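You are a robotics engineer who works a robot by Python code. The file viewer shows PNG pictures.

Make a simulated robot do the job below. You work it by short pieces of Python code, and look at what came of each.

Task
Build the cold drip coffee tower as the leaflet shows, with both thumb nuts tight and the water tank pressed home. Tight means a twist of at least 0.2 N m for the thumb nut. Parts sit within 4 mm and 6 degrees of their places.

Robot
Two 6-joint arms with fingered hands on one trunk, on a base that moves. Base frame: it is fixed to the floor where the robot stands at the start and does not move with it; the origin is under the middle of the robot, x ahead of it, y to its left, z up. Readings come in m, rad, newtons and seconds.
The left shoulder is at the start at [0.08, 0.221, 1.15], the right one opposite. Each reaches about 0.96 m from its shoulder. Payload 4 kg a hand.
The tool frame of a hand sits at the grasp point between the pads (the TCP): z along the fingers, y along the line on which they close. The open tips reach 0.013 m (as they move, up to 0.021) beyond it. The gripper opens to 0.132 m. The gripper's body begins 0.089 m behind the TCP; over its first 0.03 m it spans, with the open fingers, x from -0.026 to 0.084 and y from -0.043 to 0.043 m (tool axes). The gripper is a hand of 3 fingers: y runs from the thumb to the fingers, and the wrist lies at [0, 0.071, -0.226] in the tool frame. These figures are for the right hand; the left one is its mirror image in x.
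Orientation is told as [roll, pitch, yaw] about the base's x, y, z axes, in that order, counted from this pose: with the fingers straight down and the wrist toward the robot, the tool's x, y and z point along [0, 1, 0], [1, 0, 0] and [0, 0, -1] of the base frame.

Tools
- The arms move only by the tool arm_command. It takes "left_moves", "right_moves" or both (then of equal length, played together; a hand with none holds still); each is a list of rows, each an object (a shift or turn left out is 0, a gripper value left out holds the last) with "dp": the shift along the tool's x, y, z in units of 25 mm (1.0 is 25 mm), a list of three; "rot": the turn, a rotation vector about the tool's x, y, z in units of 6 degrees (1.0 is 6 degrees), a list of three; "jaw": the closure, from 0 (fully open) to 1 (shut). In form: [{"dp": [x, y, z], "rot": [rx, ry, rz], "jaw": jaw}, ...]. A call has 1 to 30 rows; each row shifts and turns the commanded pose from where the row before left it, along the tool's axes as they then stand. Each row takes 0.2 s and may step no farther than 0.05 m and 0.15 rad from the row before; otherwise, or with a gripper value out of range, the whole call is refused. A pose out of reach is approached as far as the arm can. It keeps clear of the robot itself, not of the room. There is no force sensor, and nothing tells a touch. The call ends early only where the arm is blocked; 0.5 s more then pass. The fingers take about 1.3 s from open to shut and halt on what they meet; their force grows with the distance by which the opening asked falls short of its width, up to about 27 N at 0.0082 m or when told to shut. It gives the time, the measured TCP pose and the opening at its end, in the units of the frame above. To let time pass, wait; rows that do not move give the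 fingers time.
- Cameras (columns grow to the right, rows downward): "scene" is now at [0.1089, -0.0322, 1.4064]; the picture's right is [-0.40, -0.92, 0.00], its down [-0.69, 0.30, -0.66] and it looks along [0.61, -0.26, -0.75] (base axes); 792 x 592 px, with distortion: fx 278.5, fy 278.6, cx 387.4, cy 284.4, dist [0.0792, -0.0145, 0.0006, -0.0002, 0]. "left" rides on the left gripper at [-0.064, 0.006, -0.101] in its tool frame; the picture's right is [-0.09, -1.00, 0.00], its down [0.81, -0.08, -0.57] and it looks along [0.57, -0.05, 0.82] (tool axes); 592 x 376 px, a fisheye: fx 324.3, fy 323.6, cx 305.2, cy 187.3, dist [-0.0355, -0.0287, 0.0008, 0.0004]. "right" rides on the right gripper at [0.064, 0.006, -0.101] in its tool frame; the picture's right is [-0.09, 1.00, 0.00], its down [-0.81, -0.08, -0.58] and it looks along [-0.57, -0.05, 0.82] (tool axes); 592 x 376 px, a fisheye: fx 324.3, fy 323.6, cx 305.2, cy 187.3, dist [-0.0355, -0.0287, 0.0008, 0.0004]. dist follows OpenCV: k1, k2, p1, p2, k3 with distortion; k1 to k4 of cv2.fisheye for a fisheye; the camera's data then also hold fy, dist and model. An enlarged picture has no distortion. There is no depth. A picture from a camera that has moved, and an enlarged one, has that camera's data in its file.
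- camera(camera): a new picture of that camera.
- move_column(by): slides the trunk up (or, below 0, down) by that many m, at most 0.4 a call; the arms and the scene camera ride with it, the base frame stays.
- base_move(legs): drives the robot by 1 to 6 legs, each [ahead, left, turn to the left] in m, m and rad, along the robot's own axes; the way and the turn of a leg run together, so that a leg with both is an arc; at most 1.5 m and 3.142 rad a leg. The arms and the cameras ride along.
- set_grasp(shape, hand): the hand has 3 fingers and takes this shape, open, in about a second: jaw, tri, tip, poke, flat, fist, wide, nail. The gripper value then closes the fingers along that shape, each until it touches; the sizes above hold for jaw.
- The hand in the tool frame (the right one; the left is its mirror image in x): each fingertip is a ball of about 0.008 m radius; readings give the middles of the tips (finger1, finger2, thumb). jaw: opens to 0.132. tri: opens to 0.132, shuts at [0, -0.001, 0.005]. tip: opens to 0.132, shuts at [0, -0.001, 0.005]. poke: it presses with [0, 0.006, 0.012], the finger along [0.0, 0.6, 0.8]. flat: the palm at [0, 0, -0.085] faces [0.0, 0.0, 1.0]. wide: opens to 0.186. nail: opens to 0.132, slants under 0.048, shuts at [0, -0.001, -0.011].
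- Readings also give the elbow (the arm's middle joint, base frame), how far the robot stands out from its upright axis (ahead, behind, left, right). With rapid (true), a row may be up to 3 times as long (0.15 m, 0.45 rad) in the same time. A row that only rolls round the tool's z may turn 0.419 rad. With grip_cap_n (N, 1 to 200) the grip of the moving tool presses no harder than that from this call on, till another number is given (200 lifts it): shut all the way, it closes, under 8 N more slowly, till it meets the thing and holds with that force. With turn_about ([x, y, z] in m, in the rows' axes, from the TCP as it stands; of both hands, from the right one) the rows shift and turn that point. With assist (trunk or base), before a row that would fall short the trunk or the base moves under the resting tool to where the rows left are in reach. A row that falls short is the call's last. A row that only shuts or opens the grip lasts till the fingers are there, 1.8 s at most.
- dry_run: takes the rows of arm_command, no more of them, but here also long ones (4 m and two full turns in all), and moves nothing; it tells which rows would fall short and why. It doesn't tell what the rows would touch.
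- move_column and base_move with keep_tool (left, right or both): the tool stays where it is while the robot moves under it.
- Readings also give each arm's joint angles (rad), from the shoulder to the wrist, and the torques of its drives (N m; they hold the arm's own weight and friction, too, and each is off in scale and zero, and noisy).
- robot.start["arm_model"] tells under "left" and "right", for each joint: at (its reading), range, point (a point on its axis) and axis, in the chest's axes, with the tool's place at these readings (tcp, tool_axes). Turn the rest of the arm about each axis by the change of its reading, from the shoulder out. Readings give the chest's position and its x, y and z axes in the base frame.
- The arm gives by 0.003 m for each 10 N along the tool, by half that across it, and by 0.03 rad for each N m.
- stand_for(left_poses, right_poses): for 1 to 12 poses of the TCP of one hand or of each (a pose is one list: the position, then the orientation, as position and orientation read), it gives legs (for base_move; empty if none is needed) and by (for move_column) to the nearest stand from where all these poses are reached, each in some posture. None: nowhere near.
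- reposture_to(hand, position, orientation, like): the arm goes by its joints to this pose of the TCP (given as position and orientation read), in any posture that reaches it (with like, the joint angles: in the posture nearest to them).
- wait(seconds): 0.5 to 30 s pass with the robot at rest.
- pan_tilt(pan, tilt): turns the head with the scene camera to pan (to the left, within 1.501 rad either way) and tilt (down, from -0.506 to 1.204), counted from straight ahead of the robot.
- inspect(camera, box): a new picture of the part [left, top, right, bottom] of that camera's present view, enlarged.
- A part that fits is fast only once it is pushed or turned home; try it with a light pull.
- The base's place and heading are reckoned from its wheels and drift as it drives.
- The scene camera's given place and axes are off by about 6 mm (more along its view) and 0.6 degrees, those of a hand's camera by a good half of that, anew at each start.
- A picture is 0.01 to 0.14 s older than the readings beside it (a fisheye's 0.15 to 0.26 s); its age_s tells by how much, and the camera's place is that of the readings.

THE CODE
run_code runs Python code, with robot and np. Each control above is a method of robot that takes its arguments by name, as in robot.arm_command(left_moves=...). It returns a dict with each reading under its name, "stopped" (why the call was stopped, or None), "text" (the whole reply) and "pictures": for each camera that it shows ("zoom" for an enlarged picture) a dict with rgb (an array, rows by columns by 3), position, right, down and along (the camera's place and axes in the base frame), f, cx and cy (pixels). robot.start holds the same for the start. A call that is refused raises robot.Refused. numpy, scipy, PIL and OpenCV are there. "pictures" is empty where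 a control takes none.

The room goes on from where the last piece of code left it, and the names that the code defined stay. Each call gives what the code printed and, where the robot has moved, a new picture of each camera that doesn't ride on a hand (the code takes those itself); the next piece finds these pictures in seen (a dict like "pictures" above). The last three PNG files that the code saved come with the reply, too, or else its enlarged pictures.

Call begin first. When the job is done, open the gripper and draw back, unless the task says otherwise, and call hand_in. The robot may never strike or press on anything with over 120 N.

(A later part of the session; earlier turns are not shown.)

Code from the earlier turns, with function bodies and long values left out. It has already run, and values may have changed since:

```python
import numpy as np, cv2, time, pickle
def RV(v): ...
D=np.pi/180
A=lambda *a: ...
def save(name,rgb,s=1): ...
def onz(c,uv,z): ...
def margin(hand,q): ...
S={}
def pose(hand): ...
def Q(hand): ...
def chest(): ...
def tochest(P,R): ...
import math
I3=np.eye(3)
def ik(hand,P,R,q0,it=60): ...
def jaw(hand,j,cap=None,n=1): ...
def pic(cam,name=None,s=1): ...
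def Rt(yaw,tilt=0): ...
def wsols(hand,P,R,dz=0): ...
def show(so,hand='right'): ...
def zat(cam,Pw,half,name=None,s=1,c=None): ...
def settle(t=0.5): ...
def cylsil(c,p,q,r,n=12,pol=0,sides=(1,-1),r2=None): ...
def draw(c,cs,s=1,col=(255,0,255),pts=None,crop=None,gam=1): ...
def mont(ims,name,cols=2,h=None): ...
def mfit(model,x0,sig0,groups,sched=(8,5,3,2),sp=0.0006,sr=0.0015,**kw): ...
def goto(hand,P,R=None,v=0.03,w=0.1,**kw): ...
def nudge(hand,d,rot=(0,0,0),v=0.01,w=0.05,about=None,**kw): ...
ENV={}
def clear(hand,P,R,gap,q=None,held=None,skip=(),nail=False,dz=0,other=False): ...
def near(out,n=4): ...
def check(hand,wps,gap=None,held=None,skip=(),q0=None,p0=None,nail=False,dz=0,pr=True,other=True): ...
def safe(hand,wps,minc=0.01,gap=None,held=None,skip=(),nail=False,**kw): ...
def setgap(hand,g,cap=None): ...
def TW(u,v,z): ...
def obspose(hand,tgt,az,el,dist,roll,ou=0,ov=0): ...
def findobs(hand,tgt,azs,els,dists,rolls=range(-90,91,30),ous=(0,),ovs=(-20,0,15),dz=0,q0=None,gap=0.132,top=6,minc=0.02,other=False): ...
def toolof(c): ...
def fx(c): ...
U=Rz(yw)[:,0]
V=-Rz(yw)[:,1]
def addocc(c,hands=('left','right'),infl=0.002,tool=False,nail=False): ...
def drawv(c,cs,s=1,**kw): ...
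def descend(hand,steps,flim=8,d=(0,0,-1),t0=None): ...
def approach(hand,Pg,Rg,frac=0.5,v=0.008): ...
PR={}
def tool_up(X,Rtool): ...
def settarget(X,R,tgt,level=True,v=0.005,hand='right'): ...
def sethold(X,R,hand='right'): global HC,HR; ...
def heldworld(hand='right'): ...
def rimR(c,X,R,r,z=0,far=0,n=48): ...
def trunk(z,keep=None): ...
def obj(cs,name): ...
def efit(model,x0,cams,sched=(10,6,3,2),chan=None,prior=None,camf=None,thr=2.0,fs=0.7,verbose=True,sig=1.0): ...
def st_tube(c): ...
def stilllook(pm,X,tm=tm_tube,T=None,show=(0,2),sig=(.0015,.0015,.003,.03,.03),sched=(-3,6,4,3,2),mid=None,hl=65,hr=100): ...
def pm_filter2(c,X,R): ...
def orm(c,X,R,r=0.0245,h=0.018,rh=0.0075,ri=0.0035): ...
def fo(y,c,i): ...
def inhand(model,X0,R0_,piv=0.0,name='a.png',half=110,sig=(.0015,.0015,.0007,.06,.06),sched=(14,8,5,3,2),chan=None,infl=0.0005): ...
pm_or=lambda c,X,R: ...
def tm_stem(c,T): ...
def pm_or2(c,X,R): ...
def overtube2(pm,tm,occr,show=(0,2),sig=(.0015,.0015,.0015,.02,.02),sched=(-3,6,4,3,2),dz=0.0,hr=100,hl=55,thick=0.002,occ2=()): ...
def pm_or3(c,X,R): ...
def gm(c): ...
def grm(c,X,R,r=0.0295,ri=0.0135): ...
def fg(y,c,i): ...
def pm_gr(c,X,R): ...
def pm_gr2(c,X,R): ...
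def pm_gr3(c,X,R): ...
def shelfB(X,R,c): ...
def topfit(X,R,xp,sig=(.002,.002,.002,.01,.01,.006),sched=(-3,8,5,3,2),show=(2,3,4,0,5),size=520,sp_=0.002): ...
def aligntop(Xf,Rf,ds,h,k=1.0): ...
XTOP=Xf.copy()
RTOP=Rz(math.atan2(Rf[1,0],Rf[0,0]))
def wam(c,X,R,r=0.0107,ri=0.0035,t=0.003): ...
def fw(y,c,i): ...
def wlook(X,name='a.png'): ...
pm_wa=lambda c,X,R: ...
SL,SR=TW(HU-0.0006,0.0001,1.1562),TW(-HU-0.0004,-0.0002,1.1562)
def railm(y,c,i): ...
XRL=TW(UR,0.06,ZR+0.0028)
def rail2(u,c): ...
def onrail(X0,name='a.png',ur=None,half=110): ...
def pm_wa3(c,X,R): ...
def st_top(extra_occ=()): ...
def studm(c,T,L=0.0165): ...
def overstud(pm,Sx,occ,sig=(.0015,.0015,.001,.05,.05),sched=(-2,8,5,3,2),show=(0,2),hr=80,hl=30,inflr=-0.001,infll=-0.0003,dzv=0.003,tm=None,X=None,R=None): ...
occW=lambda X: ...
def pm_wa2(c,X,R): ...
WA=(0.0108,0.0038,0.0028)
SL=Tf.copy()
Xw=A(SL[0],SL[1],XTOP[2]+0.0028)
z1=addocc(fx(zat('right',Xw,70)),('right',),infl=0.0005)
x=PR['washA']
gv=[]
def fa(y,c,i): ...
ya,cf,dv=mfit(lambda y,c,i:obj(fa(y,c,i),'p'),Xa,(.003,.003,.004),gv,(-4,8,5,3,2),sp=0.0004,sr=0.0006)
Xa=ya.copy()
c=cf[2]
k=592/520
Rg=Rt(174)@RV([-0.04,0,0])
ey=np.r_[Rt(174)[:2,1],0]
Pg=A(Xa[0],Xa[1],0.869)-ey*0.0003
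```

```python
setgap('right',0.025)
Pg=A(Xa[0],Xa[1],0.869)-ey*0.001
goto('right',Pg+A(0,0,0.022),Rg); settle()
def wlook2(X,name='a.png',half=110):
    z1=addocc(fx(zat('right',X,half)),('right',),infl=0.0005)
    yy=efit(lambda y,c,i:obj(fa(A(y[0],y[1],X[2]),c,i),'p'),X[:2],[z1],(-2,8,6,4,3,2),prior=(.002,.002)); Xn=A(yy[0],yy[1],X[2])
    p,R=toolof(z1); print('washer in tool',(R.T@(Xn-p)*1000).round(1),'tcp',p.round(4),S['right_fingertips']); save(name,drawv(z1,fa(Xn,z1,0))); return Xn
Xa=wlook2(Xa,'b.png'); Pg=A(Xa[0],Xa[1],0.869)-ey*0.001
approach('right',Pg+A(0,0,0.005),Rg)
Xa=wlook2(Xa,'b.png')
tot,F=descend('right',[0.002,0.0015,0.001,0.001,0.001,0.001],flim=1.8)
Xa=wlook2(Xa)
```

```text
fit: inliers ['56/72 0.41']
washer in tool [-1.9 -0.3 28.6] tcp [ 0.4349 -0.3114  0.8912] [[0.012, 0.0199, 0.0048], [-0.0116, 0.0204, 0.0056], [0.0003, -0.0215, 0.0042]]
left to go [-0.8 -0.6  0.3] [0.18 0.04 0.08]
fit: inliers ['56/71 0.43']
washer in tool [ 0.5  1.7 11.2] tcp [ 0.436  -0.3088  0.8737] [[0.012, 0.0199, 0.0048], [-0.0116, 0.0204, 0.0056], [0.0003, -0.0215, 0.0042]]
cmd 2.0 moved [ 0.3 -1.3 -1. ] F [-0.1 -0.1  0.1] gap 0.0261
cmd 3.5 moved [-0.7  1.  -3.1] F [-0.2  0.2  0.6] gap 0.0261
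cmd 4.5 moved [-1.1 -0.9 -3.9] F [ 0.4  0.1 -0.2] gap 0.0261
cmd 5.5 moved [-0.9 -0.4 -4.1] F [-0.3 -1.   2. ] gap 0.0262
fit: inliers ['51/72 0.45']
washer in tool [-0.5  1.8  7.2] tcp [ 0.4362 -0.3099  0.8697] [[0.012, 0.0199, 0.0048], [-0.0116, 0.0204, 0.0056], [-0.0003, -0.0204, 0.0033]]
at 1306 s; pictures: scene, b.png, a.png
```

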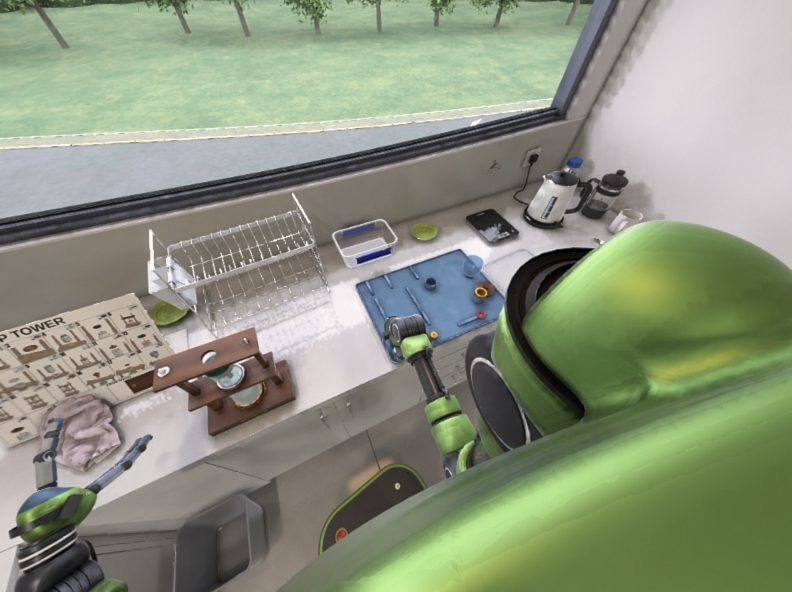

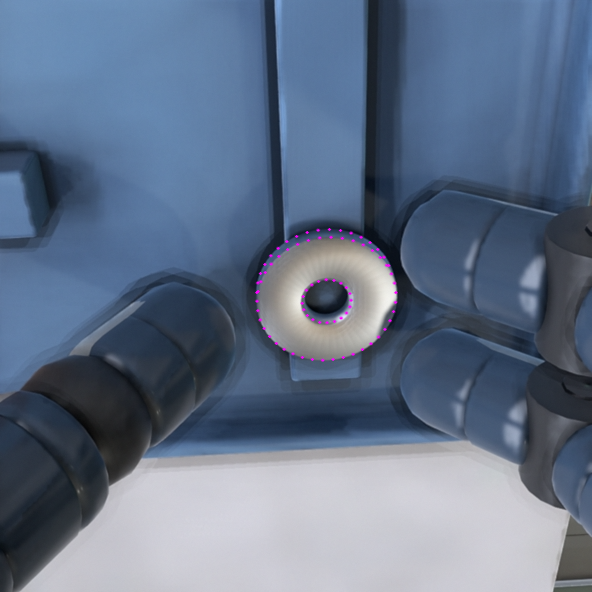

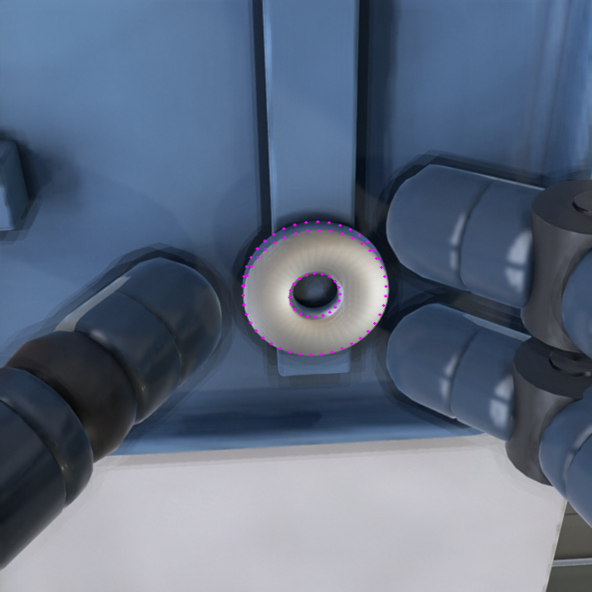

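```python
nudge('right',ey*0.001+A(0,0,-0.0004),v=0.002); settle()
jaw('right',1.0,2.5); print(S['right_finger_gap'],S['right_fingertips'])
pg,Rgg=toolof(pic('right')); X0=Rgg.T@(Xa-pg); RU=Rgg.T.copy()
i0=draw(fx(zat('right',Xa,80)),[])
nudge('right',[0,0,0.006],v=0.003); print(S['right_finger_gap'],S['right_fingertips'])
HC,HR=inhand(pm_wa3,X0,RU,half=80,sig=(.002,.002,.002,.1,.1),sched=(-3,8,5,3,2),infl=-0.001,name='b.png')
save('a.png',i0)
```

```text
0.0156 [[0.0121, 0.0158, 0.0051], [-0.012, 0.0133, 0.0052], [0.0007, -0.0178, 0.0043]]
0.0155 [[0.0121, 0.0158, 0.0051], [-0.012, 0.0133, 0.0052], [-0.0002, -0.0161, 0.0041]]
fit: inliers ['50/67 0.46']
in tool [-0.0562  1.7792  7.328 ] pivot [-0.0562  1.7792  7.328 ] lean deg [-1.5 -2.2]
at 1309 s; pictures: scene, b.png, a.png
```

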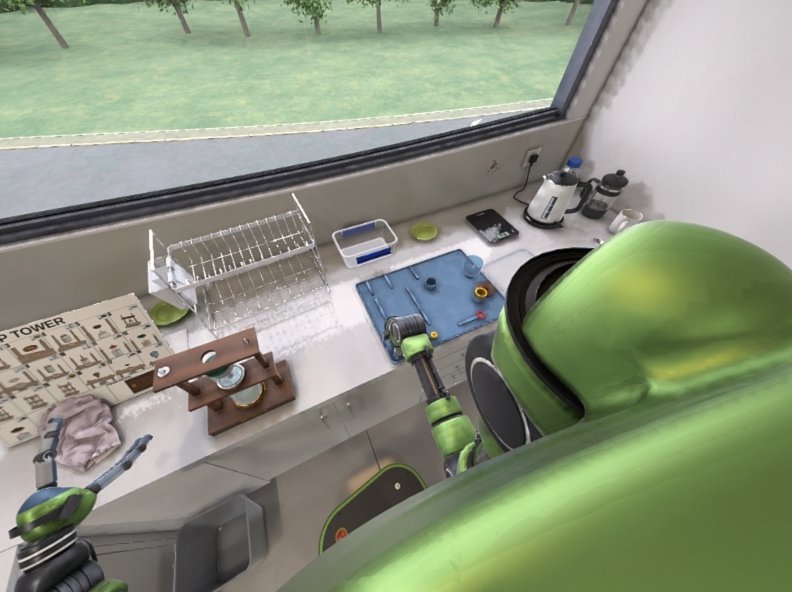

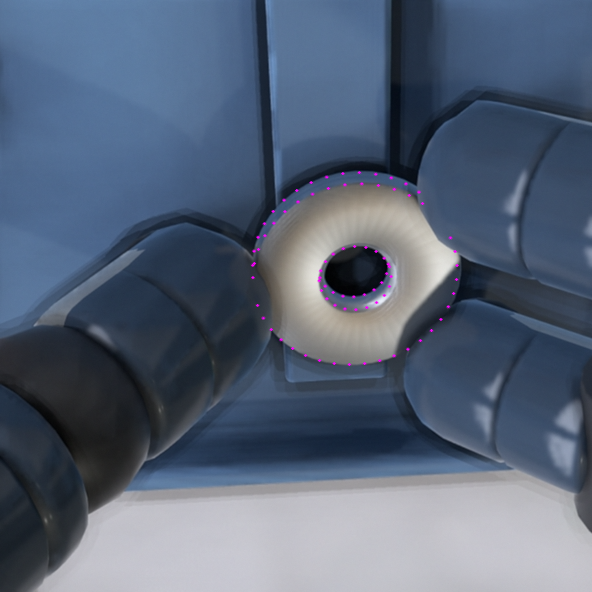

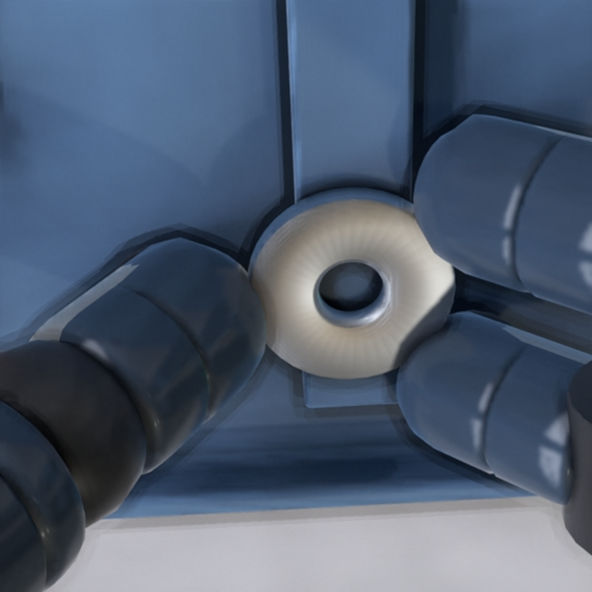

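```python
ENV.pop('washA',None)
p,R=pose('right'); Rr_=Rt(-100)@RV([-0.04,0,0]); Pr=XRL-Rr_@HC
safe('right',[(A(p[0],p[1],0.884),R),(A(Pr[0],Pr[1],0.884),Rr_)],minc=0.002,v=0.02,w=0.1,skip=('tray','counter'),corr=0); settle()
print(S['right_finger_gap'],S['right_fingertips'])
HC,HR=inhand(pm_wa3,HC,HR,half=80,sig=(.002,.002,.001,.1,.1),sched=(-3,8,5,3,2),infl=-0.001,name=None)
X=onrail(heldworld()[0])
```

```text
path err 0.0000 margin 0.05 jump 0.08 minq1 -0.22 q [ 0.39  0.29  0.    1.27  0.65 -1.69  1.4 ] | rail1 8.9(f2d0), rimL 10.1(f2d0), rimN 14.0(f2d0), nut1 56.9(f1m0)
0.0153 [[0.0121, 0.0158, 0.0051], [-0.012, 0.0133, 0.0052], [-0.0002, -0.0161, 0.0041]]
fit: inliers ['48/62 0.33']
in tool [0.6729 2.1799 6.3459] pivot [0.6729 2.1799 6.3459] lean deg [-1.3  -4.15]
fit: inliers ['32/41 0.41']
fit: inliers ['69/70 0.24']
washer-rail mm 0.39 [ 0.544  -0.347   0.8789] in tool [0.9 2.1 5.9]
at 1313 s; pictures: scene, a.png
```

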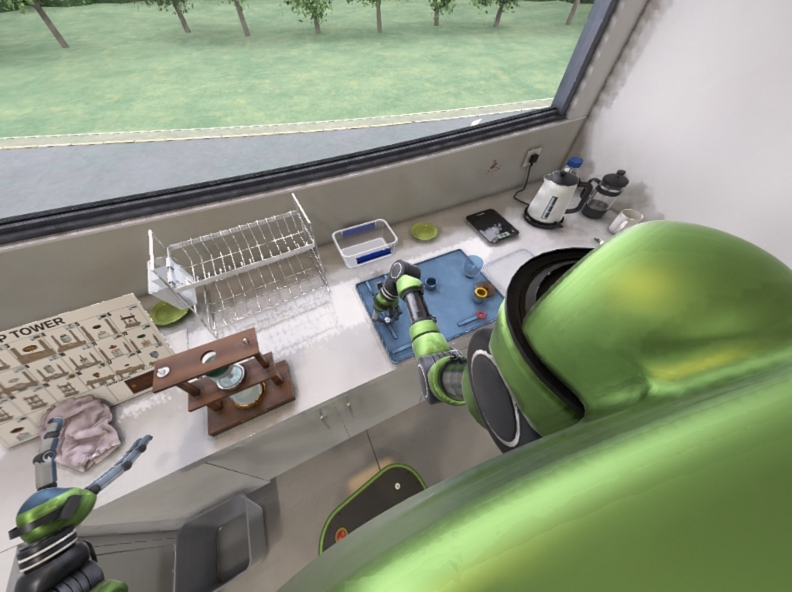

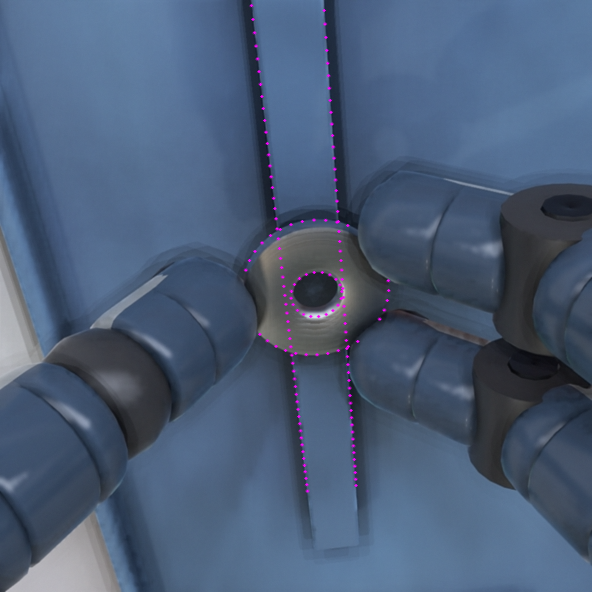

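```python
p,R=toolof(pic('right')); dz=p[2]-0.0068-0.8655; print(dz)
nudge('right',-U*0.0004+A(0,0,-dz+0.003),v=0.004); nudge('right',[0,0,-0.003],v=0.002)
setgap('right',0.026); settle()
XW1=onrail(A(X[0],X[1],0.8655),'b.png')
tot,F=descend('right',[0.002,0.001,0.001,0.001,0.001],flim=1.8)
XW1=onrail(XW1); print(S['right_fingertips'])
```

```text
0.012389929363473051
fit: inliers ['39/54 0.54']
fit: inliers ['77/79 0.37']
washer-rail mm 0.05 [ 0.5426 -0.3473  0.8655] in tool [0.3 1.8 6.3]
cmd 2.0 moved [ 0.4  1.1 -2.1] F [-0.2 -0.1 -0. ] gap 0.0254
cmd 3.0 moved [ 0.5  1.6 -2.6] F [-1.1 -0.4  2.2] gap 0.0255
fit: inliers ['46/55 0.32']
fit: inliers ['74/76 0.59']
washer-rail mm 0.14 [ 0.5436 -0.3458  0.8655] in tool [0.8 1.4 3.4]
[[0.0123, 0.0204, 0.005], [-0.0118, 0.0216, 0.0046], [0.0006, -0.0225, 0.0044]]
at 1319 s; pictures: scene, b.png, a.png
```

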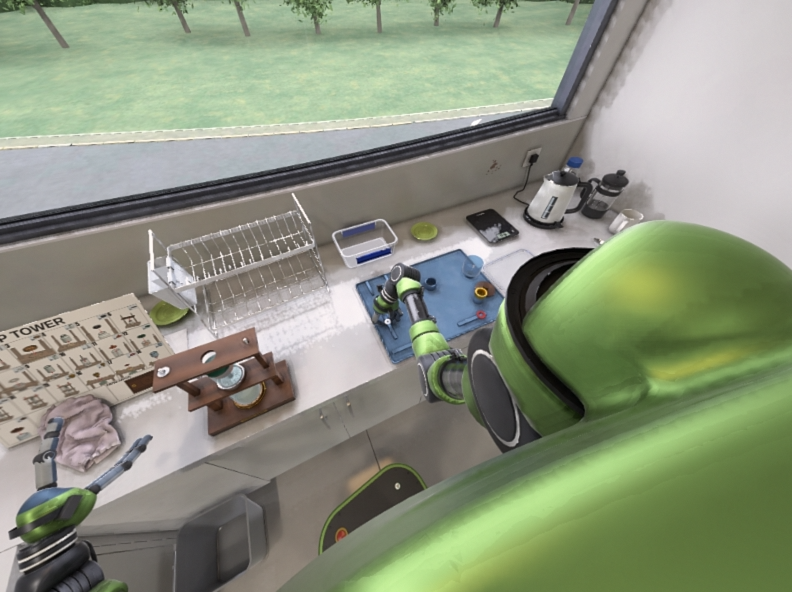

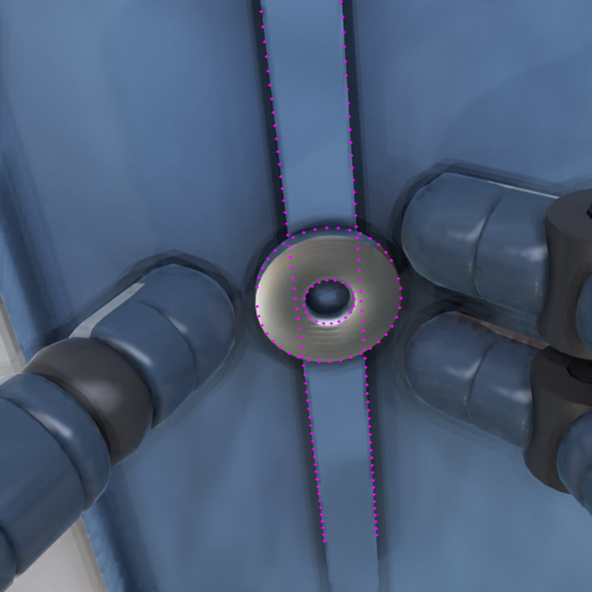

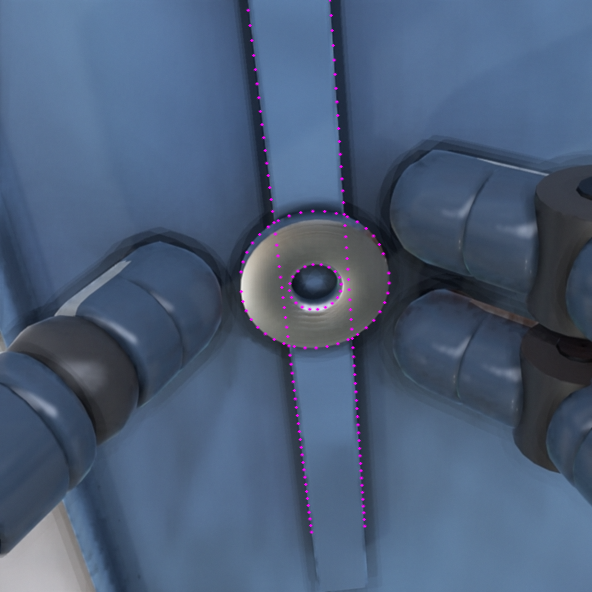

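```python
nudge('right',[0,0,0.0004],v=0.002)
jaw('right',1.0,2.5); settle(); print(S['right_finger_gap'],S['right_fingertips'])
pg,Rgg=toolof(pic('right')); X0=Rgg.T@(XW1-pg); RU=Rgg.T.copy()
nudge('right',[0,0,0.012],v=0.003); settle(); print(S['right_finger_gap'],S['right_fingertips'])
HC,HR=inhand(pm_wa3,X0,RU,half=80,sig=(.002,.002,.0007,.1,.1),sched=(-3,8,5,3,2),infl=-0.001)
o=findobs('left',SR,(120,128,135),(-8,-5),(0.34,0.38),rolls=(-90,-120),ous=(-15,0,15),ovs=(15,0),top=10,minc=0.03,dz=0.075)
```

```text
0.0152 [[0.0125, 0.0162, 0.0062], [-0.0124, 0.0143, 0.005], [0.0003, -0.0162, 0.0037]]
0.0154 [[0.0123, 0.0165, 0.0051], [-0.0124, 0.0143, 0.005], [0.0003, -0.0162, 0.0037]]
fit: inliers ['53/67 0.24']
in tool [0.9676 1.8785 2.8632] pivot [0.9676 1.8785 2.8632] lean deg [ 0.31 -3.2 ]
0.82 (120, -5, 0.38, -120, 0, 15) [0.486 0.317 1.116] [ 0.76 -0.31  0.    1.75  2.04 -1.07  1.54] topS 80.8(thd0), midS 99.6(f1d0)
0.78 (120, -5, 0.38, -120, 15, 15) [0.47  0.313 1.089] [ 0.81 -0.29  0.    1.78  1.77 -1.21  1.62] topS 55.0(thd0), PL2 85.6(thd0)
0.78 (120, -8, 0.38, -120, 15, 15) [0.472 0.309 1.075] [ 0.8  -0.28  0.    1.7   1.83 -1.22  1.58] topS 53.6(thd0), PL2 83.3(thd0)
0.77 (120, -5, 0.34, -120, 0, 0) [0.476 0.267 1.135] [ 0.72 -0.29  0.    1.71  2.09 -1.24  1.66] topS 66.1(thd0), PL3 84.2(thd0)
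0.76 (120, -5, 0.34, -120, 0, 15) [0.5   0.28  1.119] [ 0.61 -0.35  0.    1.78  2.1  -0.94  1.46] topS 51.1(thd0), PL3 69.8(thd0)
0.76 (120, -8, 0.38, -120, 0, 15) [0.487 0.315 1.102] [ 0.75 -0.3   0.    1.67  2.11 -1.09  1.5 ] topS 76.3(thd0), midS 90.5(f1d0)
0.72 (128, -5, 0.38, -120, 0, 0) [0.429 0.29  1.131] [ 0.89 -0.41  0.    1.78  2.09 -1.29  1.64] topS 105.7(thd0), PL3 134.6(thd0)
0.72 (128, -5, 0.34, -120, 15, 0) [0.434 0.249 1.108] [ 0.77 -0.41  0.    1.85  1.89 -1.29  1.61] topS 67.8(thd0), PL3 96.4(thd0)
0.71 (128, -8, 0.38, -120, 15, 15) [0.438 0.296 1.075] [ 0.82 -0.44  0.    1.82  1.88 -1.12  1.49] topS 70.9(thd0), PL2 103.4(thd0)
0.71 (120, -8, 0.34, -120, 0, 0) [0.477 0.265 1.123] [ 0.71 -0.27  0.    1.63  2.15 -1.26  1.63] topS 58.2(thd0), PL3 80.9(thd0)
at 1322 s; pictures: scene, a.png
```

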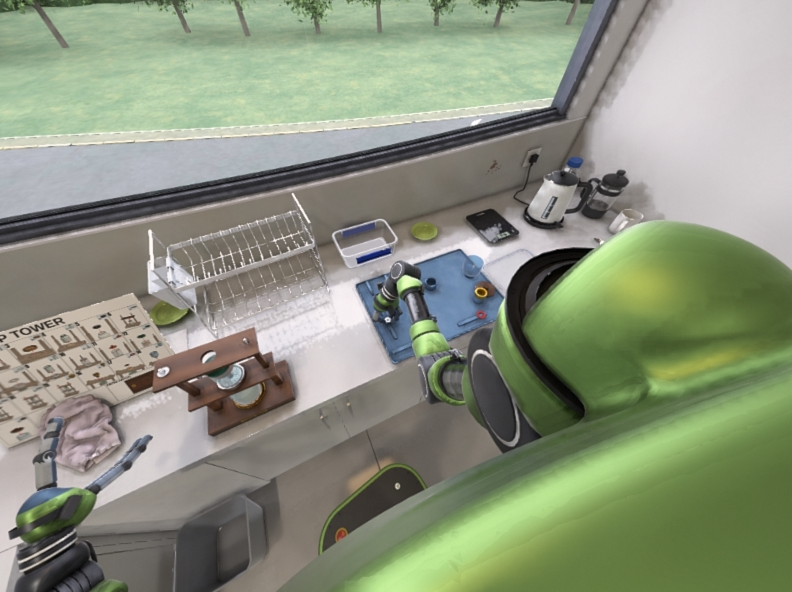

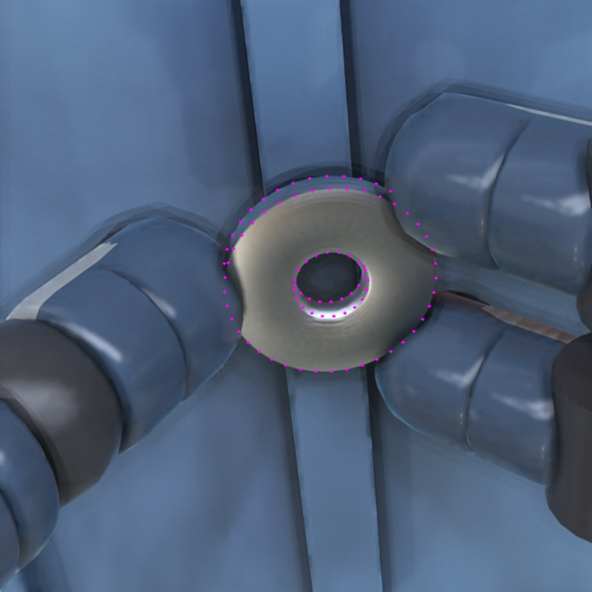

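```python
nudge('right',[0,0,0.02],v=0.008)
safe('right',[(A(0.58,-0.3,0.96),Rt(-135))],minc=0.01,v=0.02,w=0.06)
trunk(1.575,'left'); settle(); print(pose('right')[0],S['right_fingertips'])
Po,Ro=obspose('left',SR,122,-6,0.37,-120,0,10)
safe('left',[(Po,Ro)],minc=0.03); print(Q('left'))
wps=[(A(0.62,-0.1,1.2),Rt(-135)),tool_up(SR+A(0,0,0.035),Rt(-120)),tool_up(SR+A(0,0,0.014),Rt(-120))]
safe('right',wps[:2],minc=0.012,v=0.02,w=0.06); safe('right',wps[2:],minc=0.004,v=0.006); settle()
print(S['right_fingertips'])
Xf,Rf,Tf=overstud(pm_wa2,SR,occW,hl=22)
```

```text
path err 0.0000 margin 0.30 jump 0.06 minq1 0.23 q [ 0.28  0.23  0.    1.56  0.6  -1.44  2.11] | rail1 31.5(f2d0), rimL 32.9(thd0), tray 39.3(thd0), counter 41.8(thd0)
[ 0.5798 -0.3006  1.0326] [[0.0123, 0.0165, 0.0051], [-0.0124, 0.0143, 0.005], [0.0003, -0.0162, 0.0037]]
path err 0.0000 margin 0.64 jump 0.07 minq1 -0.34 q [ 0.76 -0.34  0.    1.76  2.08 -1.12  1.58] | topS 74.3(thd0), midS 81.2(f1d0), PL2 99.1(f1d0), PL3 102.0(thd0)
[ 0.768 -0.342  0.     1.766  2.073 -1.124  1.581]
path err 0.0000 margin 0.30 jump 0.04 minq1 0.23 q [-0.48  0.45  0.    1.75  0.33 -1.64  2.71] | PR3 26.7(thd0), topS 40.7(thd0), PR2 50.5(thd0), tube 90.8(thd0)
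path err 0.0000 margin 0.31 jump 0.03 minq1 0.42 q [-0.48  0.42  0.    1.73  0.33 -1.59  2.69] | PR3 9.2(thd0), topS 19.7(thd0), PR2 29.8(thd0), tube 72.2(thd0)
[[0.0123, 0.0165, 0.0051], [-0.0117, 0.0134, 0.0052], [-0.0006, -0.0167, 0.0039]]
fit: inliers ['62/86 0.69', '112/131 0.31', '104/139 0.57', '273/317 0.39']
cams [[0.6, -0.4, 0.9], [-1.5, 1.3, -0.3]] target u,v -85.58 -0.06 z 1.1560
off u,v,z mm [ 0.62 -0.41 13.56] lean toward u,v deg [1.44 0.11]
at 1338 s; pictures: scene, a.png
```

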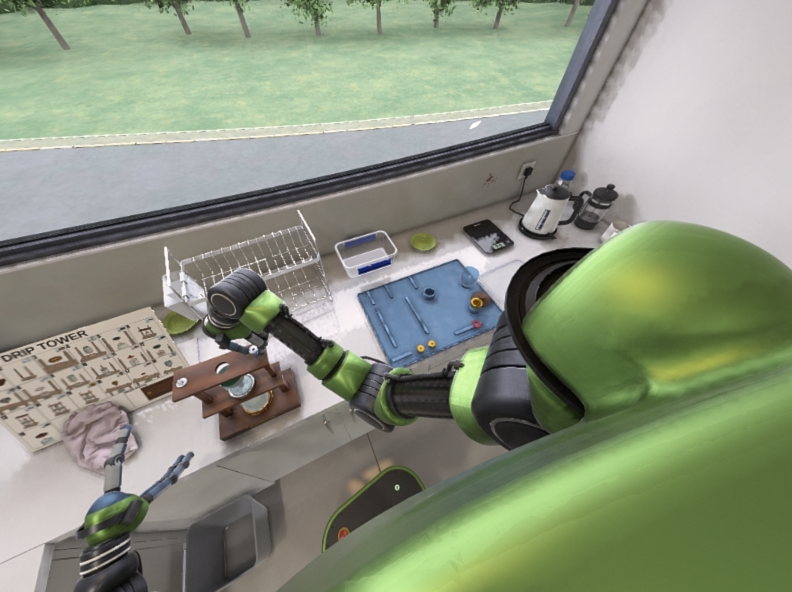

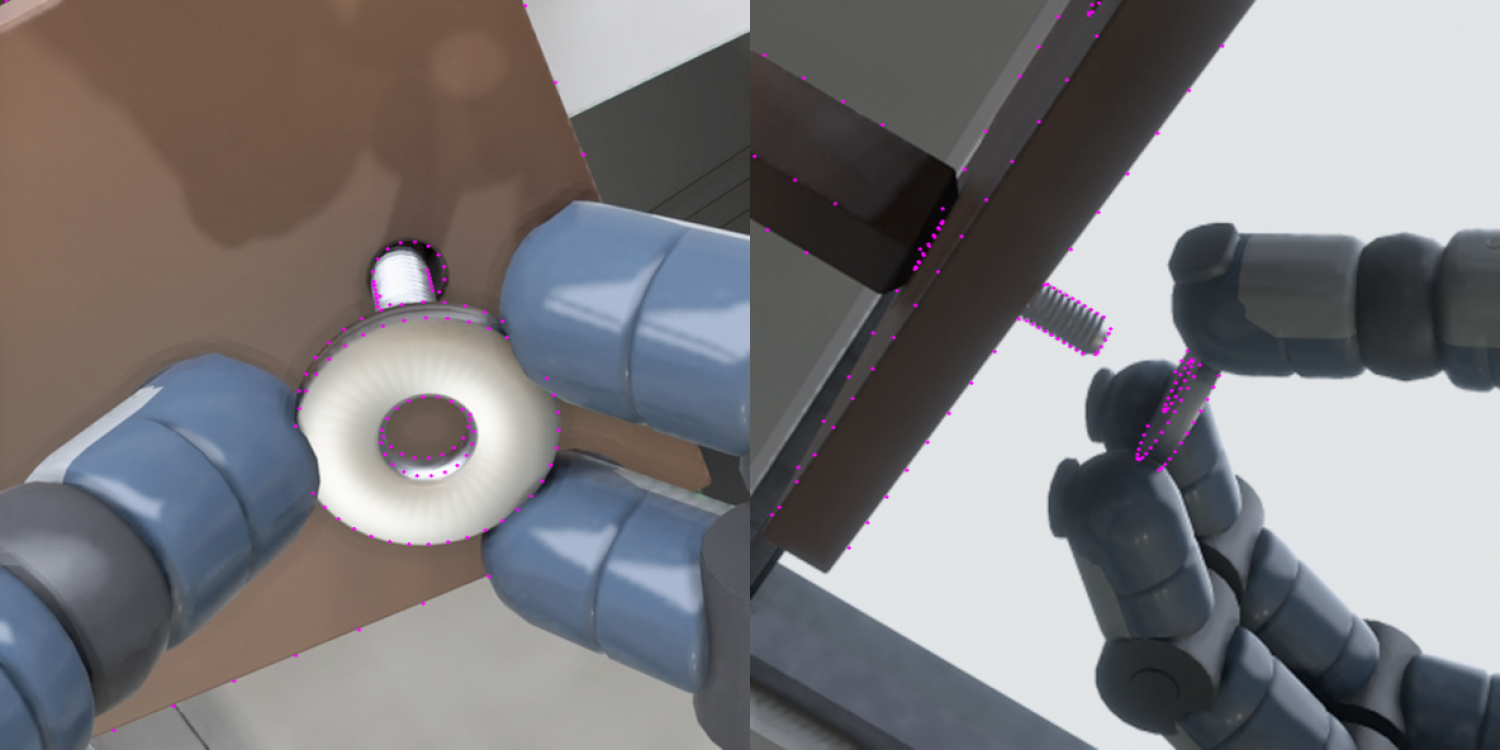

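```python
sethold(Xf,Rf); SR=Tf.copy()
settarget(Xf,Rf,Tf+A(0,0,0.005),level=False,v=0.003)
Xf,Rf,Tf=overstud(pm_wa2,SR,occW,sig=(.001,.001,.001,.05,.05),sched=(8,5,3,2),hl=22); sethold(Xf,Rf)
```

```text
fit: inliers ['51/67 0.43', '97/105 0.29', '97/133 0.58', '270/327 0.42']
cams [[0.3, -0.6, 1.1], [-1.5, 1.3, -0.3]] target u,v -85.59 -0.08 z 1.1560
off u,v,z mm [-0.17  0.23  5.58] lean toward u,v deg [1.47 0.16]
at 1340 s; pictures: scene, a.png
```

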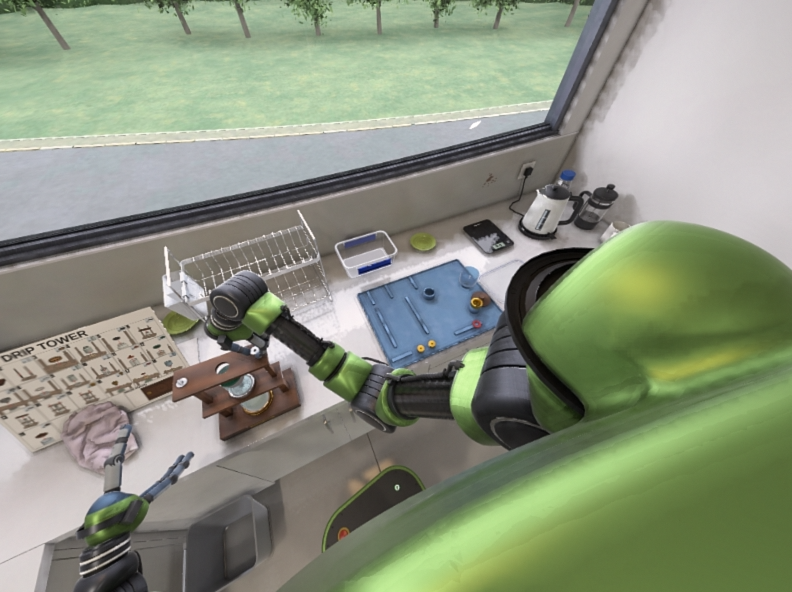

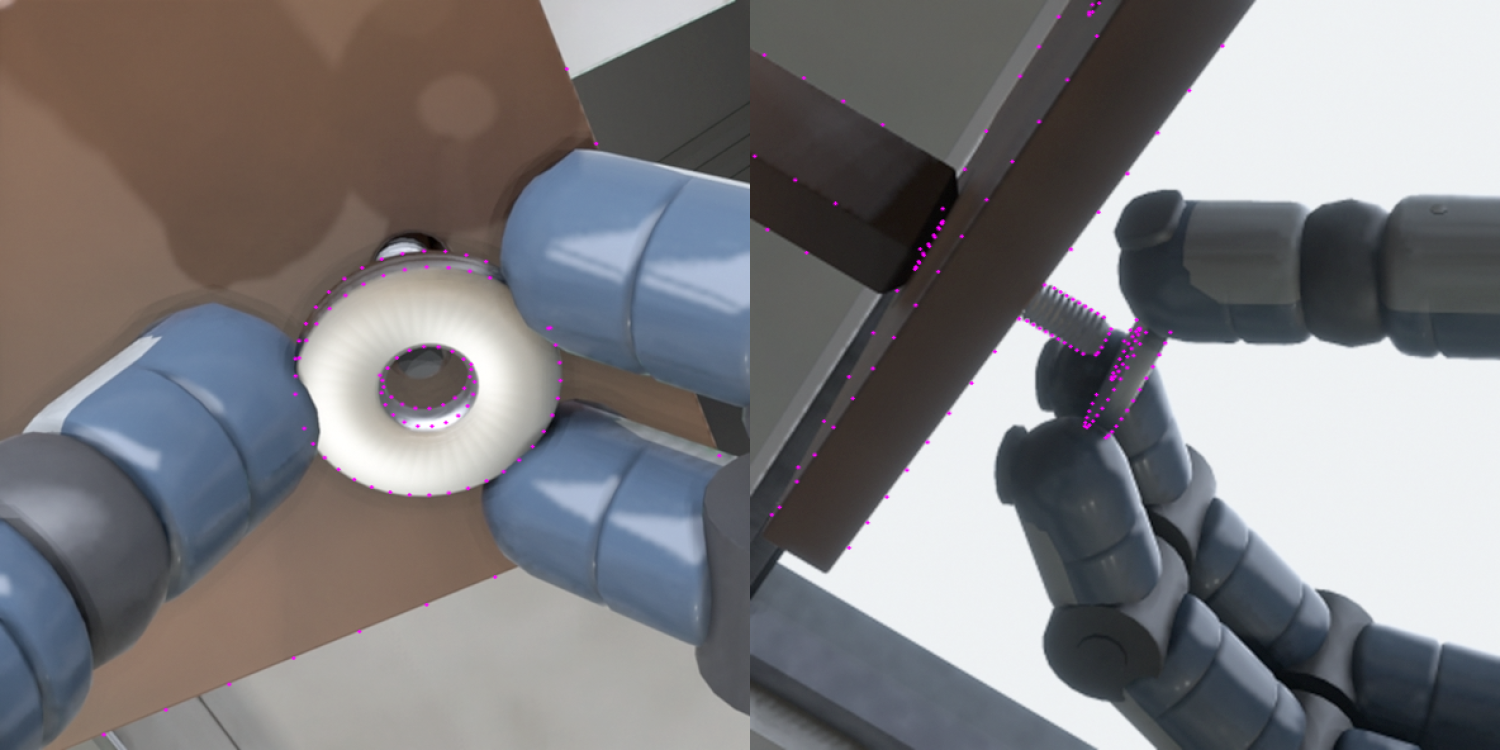

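```python
tot,F=descend('right',[0.002,0.002,0.002,0.002],flim=2)
Xf,Rf,Tf=overstud(pm_wa2,SR,occW,sig=(.001,.001,.001,.05,.05),sched=(8,5,3,2),dzv=-0.002,hl=22)
```

```text
cmd 2.0 moved [-0.3  1.3 -1.7] F [-0.2  0.1 -0.6] gap 0.0140
cmd 4.0 moved [-0.8  0.7 -2. ] F [ 0.1 -0.1 -0.5] gap 0.0140
cmd 6.0 moved [-0.4  0.8 -6. ] F [-0.1 -0.  -0.1] gap 0.0134
cmd 8.0 moved [-0.2  1.7 -7.6] F [-0.2  0.5 -0.6] gap 0.0134
fit: inliers ['44/63 0.58', '81/106 0.46', '86/124 0.59', '257/304 0.41']
cams [[0.2, -0.6, 0.5], [-1.4, 1.4, -0.3]] target u,v -84.92 -0.52 z 1.1559
off u,v,z mm [-0.72  0.2  -2.66] lean toward u,v deg [1.48 0.69]
at 1344 s; pictures: scene, a.png
```

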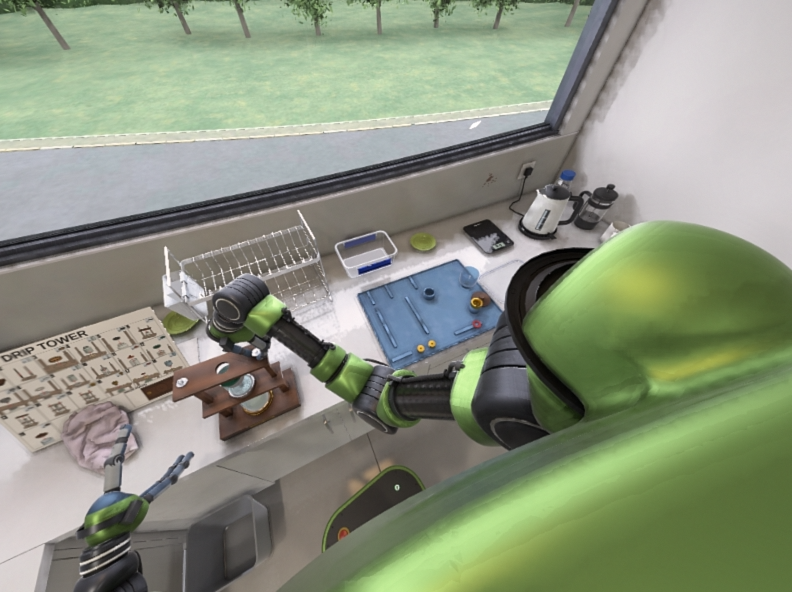

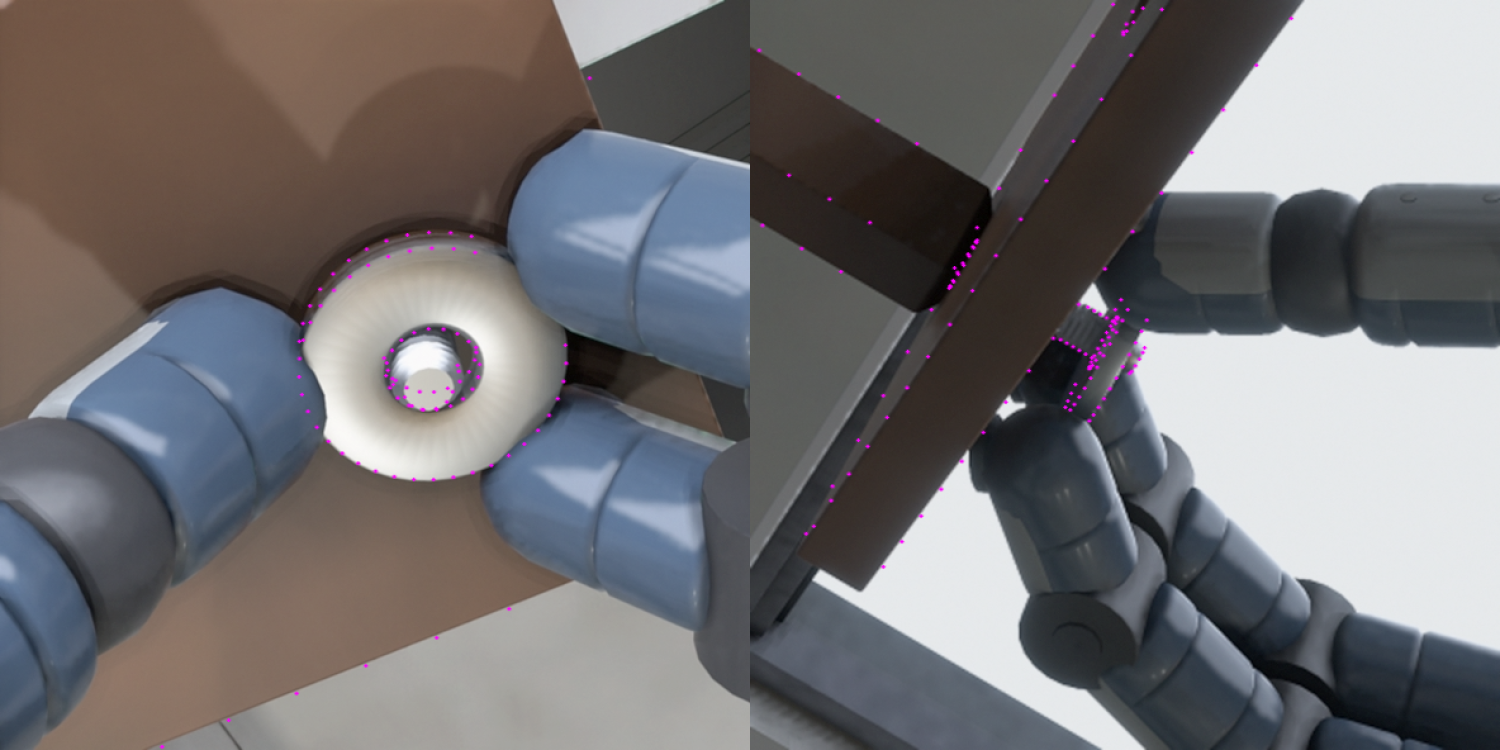

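```python
nudge('right',[0,0,0.0006],v=0.002); setgap('right',0.03); settle(); nudge('right',[0,0,0.035],v=0.008); settle()
Xw=A(SR[0],SR[1],XTOP[2]+0.0028)
z1=addocc(fx(zat('right',Xw,70)),('right',),infl=0.0005)
mont([draw(z1,[]),drawv(z1,wam(z1,Xw,I3,*WA)+studm(z1,SR)+shelfB(XTOP,RTOP,z1)),np.rot90(draw(fx(zat('left',TW(0,0,1.14),90)),[]))],'a.png',3,520)
```

```text
at 1348 s; pictures: scene, a.png
```

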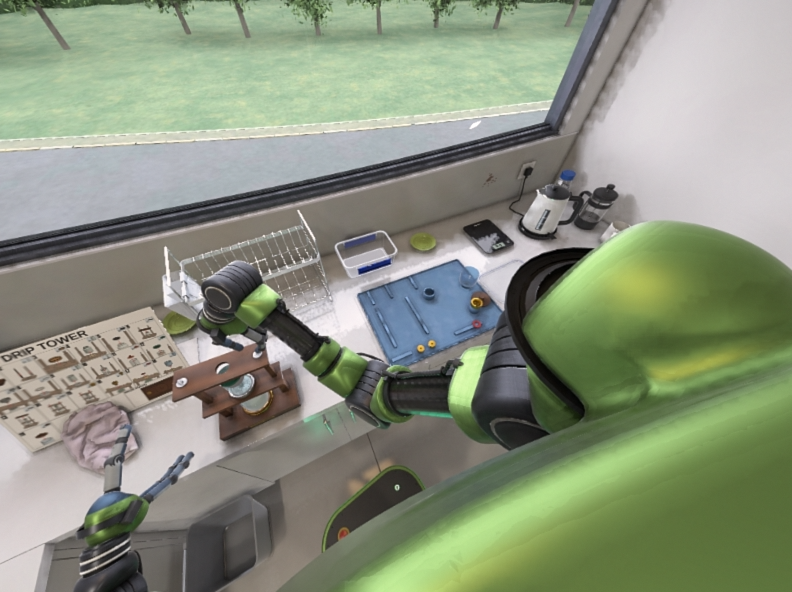

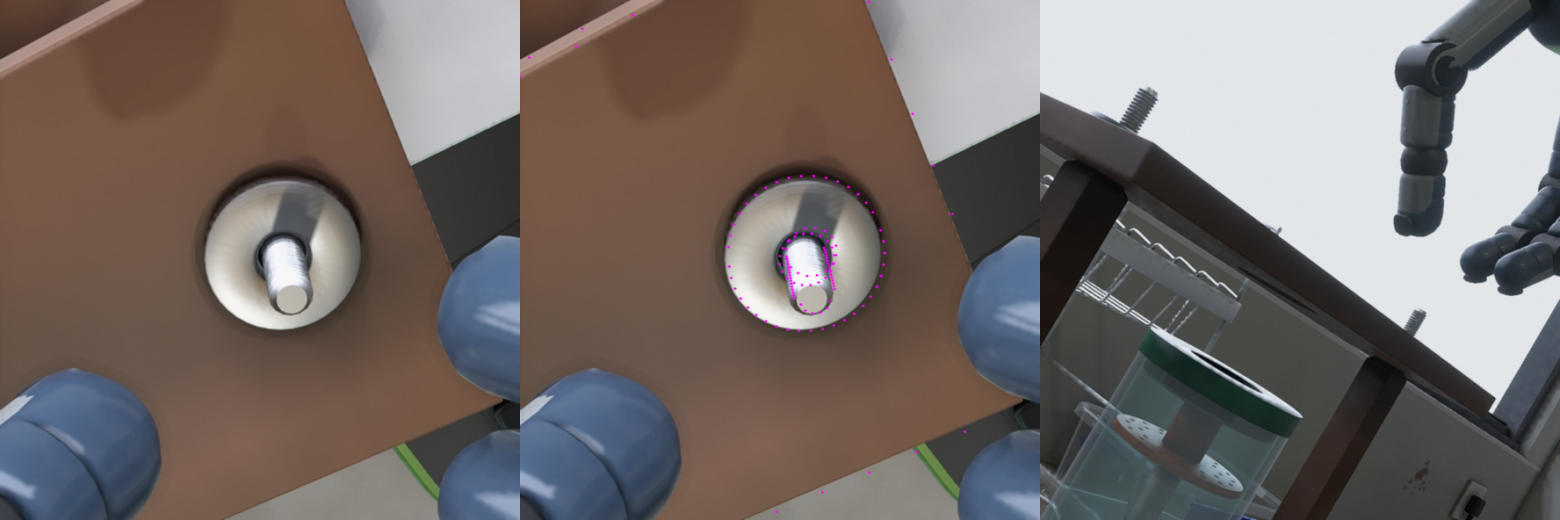

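```python
def strokes(Sx,off,cz=1.583,z=1.163):
    res={}
    for side,y0,q0 in (('+',165,A(-0.75,0.6,0,1.4,-0.55,-1.6,-2.3)),('-',-105,A(-0.6,0.6,0,1.4,0.4,-1.5,2.5))):
        P=A(Sx[0]-off[0],Sx[1]-off[1],z-(cz-chest()[0][2]))
        hd=math.atan2(P[1]+0.221,P[0]-0.08)/D; y0=hd+(135 if side=='+' else 225)
        so=[q for q in wsols('right',P,Rt(y0)) if q[5]<0]
        if not so: res[side]=None; continue
        lim=[]
        for sg in (-1,1):
            q=so[0]; y=y0
            while abs(y-y0)<200:
                q2,e=ik('right',*tochest(P,Rt(y+sg*4)),q,30)
                if e>3e-4 or margin('right',q2)<0.06 or np.abs(q2-q).max()>0.22 or q2[3]<0.3: break
                q=q2; y+=sg*4
            lim.append(round(y))
        res[side]=(lim,lim[1]-lim[0])
    return res
for nm,Sx in (('L',SL),('R',SR)):
    for off in ((0,0),(0.05,0),(0.1,0),(0,0.1),(0,-0.08),(-0.05,0),(0,-0.15)):
        print(nm,off,strokes(Sx,off))
```

```text
L (0, 0) {'+': ([113, 209], 96), '-': ([235, 331], 96)}
L (0.05, 0) {'+': ([120, 212], 92), '-': ([238, 330], 92)}
L (0.1, 0) {'+': ([135, 215], 80), '-': ([241, 321], 80)}
L (0, 0.1) {'+': ([118, 202], 84), '-': ([228, 312], 84)}
L (0, -0.08) {'+': ([166, 218], 52), '-': ([240, 288], 48)}
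L (-0.05, 0) {'+': ([142, 206], 64), '-': ([232, 296], 64)}
L (0, -0.15) {'+': None, '-': None}
R (0, 0) {'+': ([126, 198], 72), '-': ([224, 296], 72)}
R (0.05, 0) {'+': ([137, 201], 64), '-': ([227, 291], 64)}
R (0.1, 0) {'+': ([144, 204], 60), '-': ([230, 290], 60)}
R (0, 0.1) {'+': ([124, 188], 64), '-': ([214, 278], 64)}
R (0, -0.08) {'+': ([125, 205], 80), '-': ([231, 311], 80)}
R (-0.05, 0) {'+': ([115, 195], 80), '-': ([221, 301], 80)}
R (0, -0.15) {'+': ([118, 210], 92), '-': ([236, 328], 92)}
at 1348 s; pictures: none, as the robot has not moved
```

```python
x=PR['nut1']; print(x,PR['nut2'])
setgap('right',0.04)
Rg=Rt(-170)@RV([-0.03,0,0])
Pg=A(x[0],x[1],0.8705)
safe('right',[(SR+A(0,0,0.05),Rt(-120)),(A(0.58,-0.15,1.19),Rt(-140)),(A(0.5,-0.33,1.05),Rt(-160))],minc=0.012)
trunk(1.52,'left')
for yaw in (175,-175,-165,-150): print(yaw,show(wsols('right',Pg,Rt(yaw))),near(clear('right',Pg,Rt(yaw),0.036,skip=('nut1','tray','counter'))))
safe('right',[(Pg+A(0,0,0.1),Rg),(Pg+A(0,0,0.03),Rg)],minc=0.008); settle()
z1=addocc(fx(zat('right',x[:3],70)),('right',),infl=0.0005)
def nutm(c,X,R,r=0.0128,ri=0.003,h=0.012,rc=0.0085,H=0.017):
    a=R[:,2]; up=c['position'][2]>X[2]
    cs=[rimR(c,X,R,r,0,far=0 if up else -1,n=48),rimR(c,X,R,r,-h,far=-1 if up else 0,n=48)]+cylsil(c,X-a*(h-0.001),X-a*0.001,r,6)
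    if up: cs+=[rimR(c,X,R,ri,0,n=20)]
    return cs
mont([draw(z1,[],gam=1.0),drawv(z1,nutm(z1,x[:3],I3))],'a.png',2,750)
```

```text
[ 0.4126 -0.4062  0.8696  0.0127] [ 0.4047 -0.4536  0.8689  0.0129]
path err 0.0000 margin 0.30 jump 0.05 minq1 0.00 q [ 0.37  0.    0.    1.91  0.44 -1.37  2.46] | PR3 37.7(thd0), topS 49.9(thd0), PR2 61.8(thd0), tube 100.1(thd0)
175 [([0.61, -0.17, 0.0, 1.7, 0.4, -0.94, 2.49], 0.52), ([0.61, -0.17, 0.0, 1.7, -2.74, 0.94, -0.66], 0.12)] rimN -4.5(f2d0), nut2 21.4(f1d0), rail1 66.9(thm0), rimL 98.1(f2d0)
-175 [([0.64, -0.15, 0.0, 1.68, 0.52, -1.03, 2.27], 0.74), ([0.64, -0.15, 0.0, 1.68, -2.63, 1.03, -0.88], 0.24)] rimN -4.5(f2d0), nut2 16.4(f1d0), rail1 60.7(thm0), rimL 99.1(thm0)
-165 [([0.67, -0.13, 0.0, 1.66, 0.6, -1.14, 2.07], 0.87), ([0.67, -0.13, 0.0, 1.66, -2.54, 1.14, -1.07], 0.32)] rimN -4.5(f2d0), nut2 11.5(f1d0), rail1 55.1(thm0), rimL 92.9(thm0)
-150 [([0.69, -0.09, 0.0, 1.62, 0.67, -1.31, 1.83], 0.69), ([0.69, -0.09, 0.0, 1.62, -2.47, 1.31, -1.31], 0.39)] rimN -4.5(f2d0), nut2 4.0(f1d), rail1 48.5(thm0), rimL 84.6(thm0)
path err 0.0000 margin 0.55 jump 0.05 minq1 -0.14 q [ 0.64 -0.14  0.    1.76  0.51 -1.18  2.24] | nut1 20.3(thd0), nut2 26.2(f1d0), rimN 26.3(f2d0), tray 33.2(thd0)
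at 1358 s; pictures: scene, a.png
```

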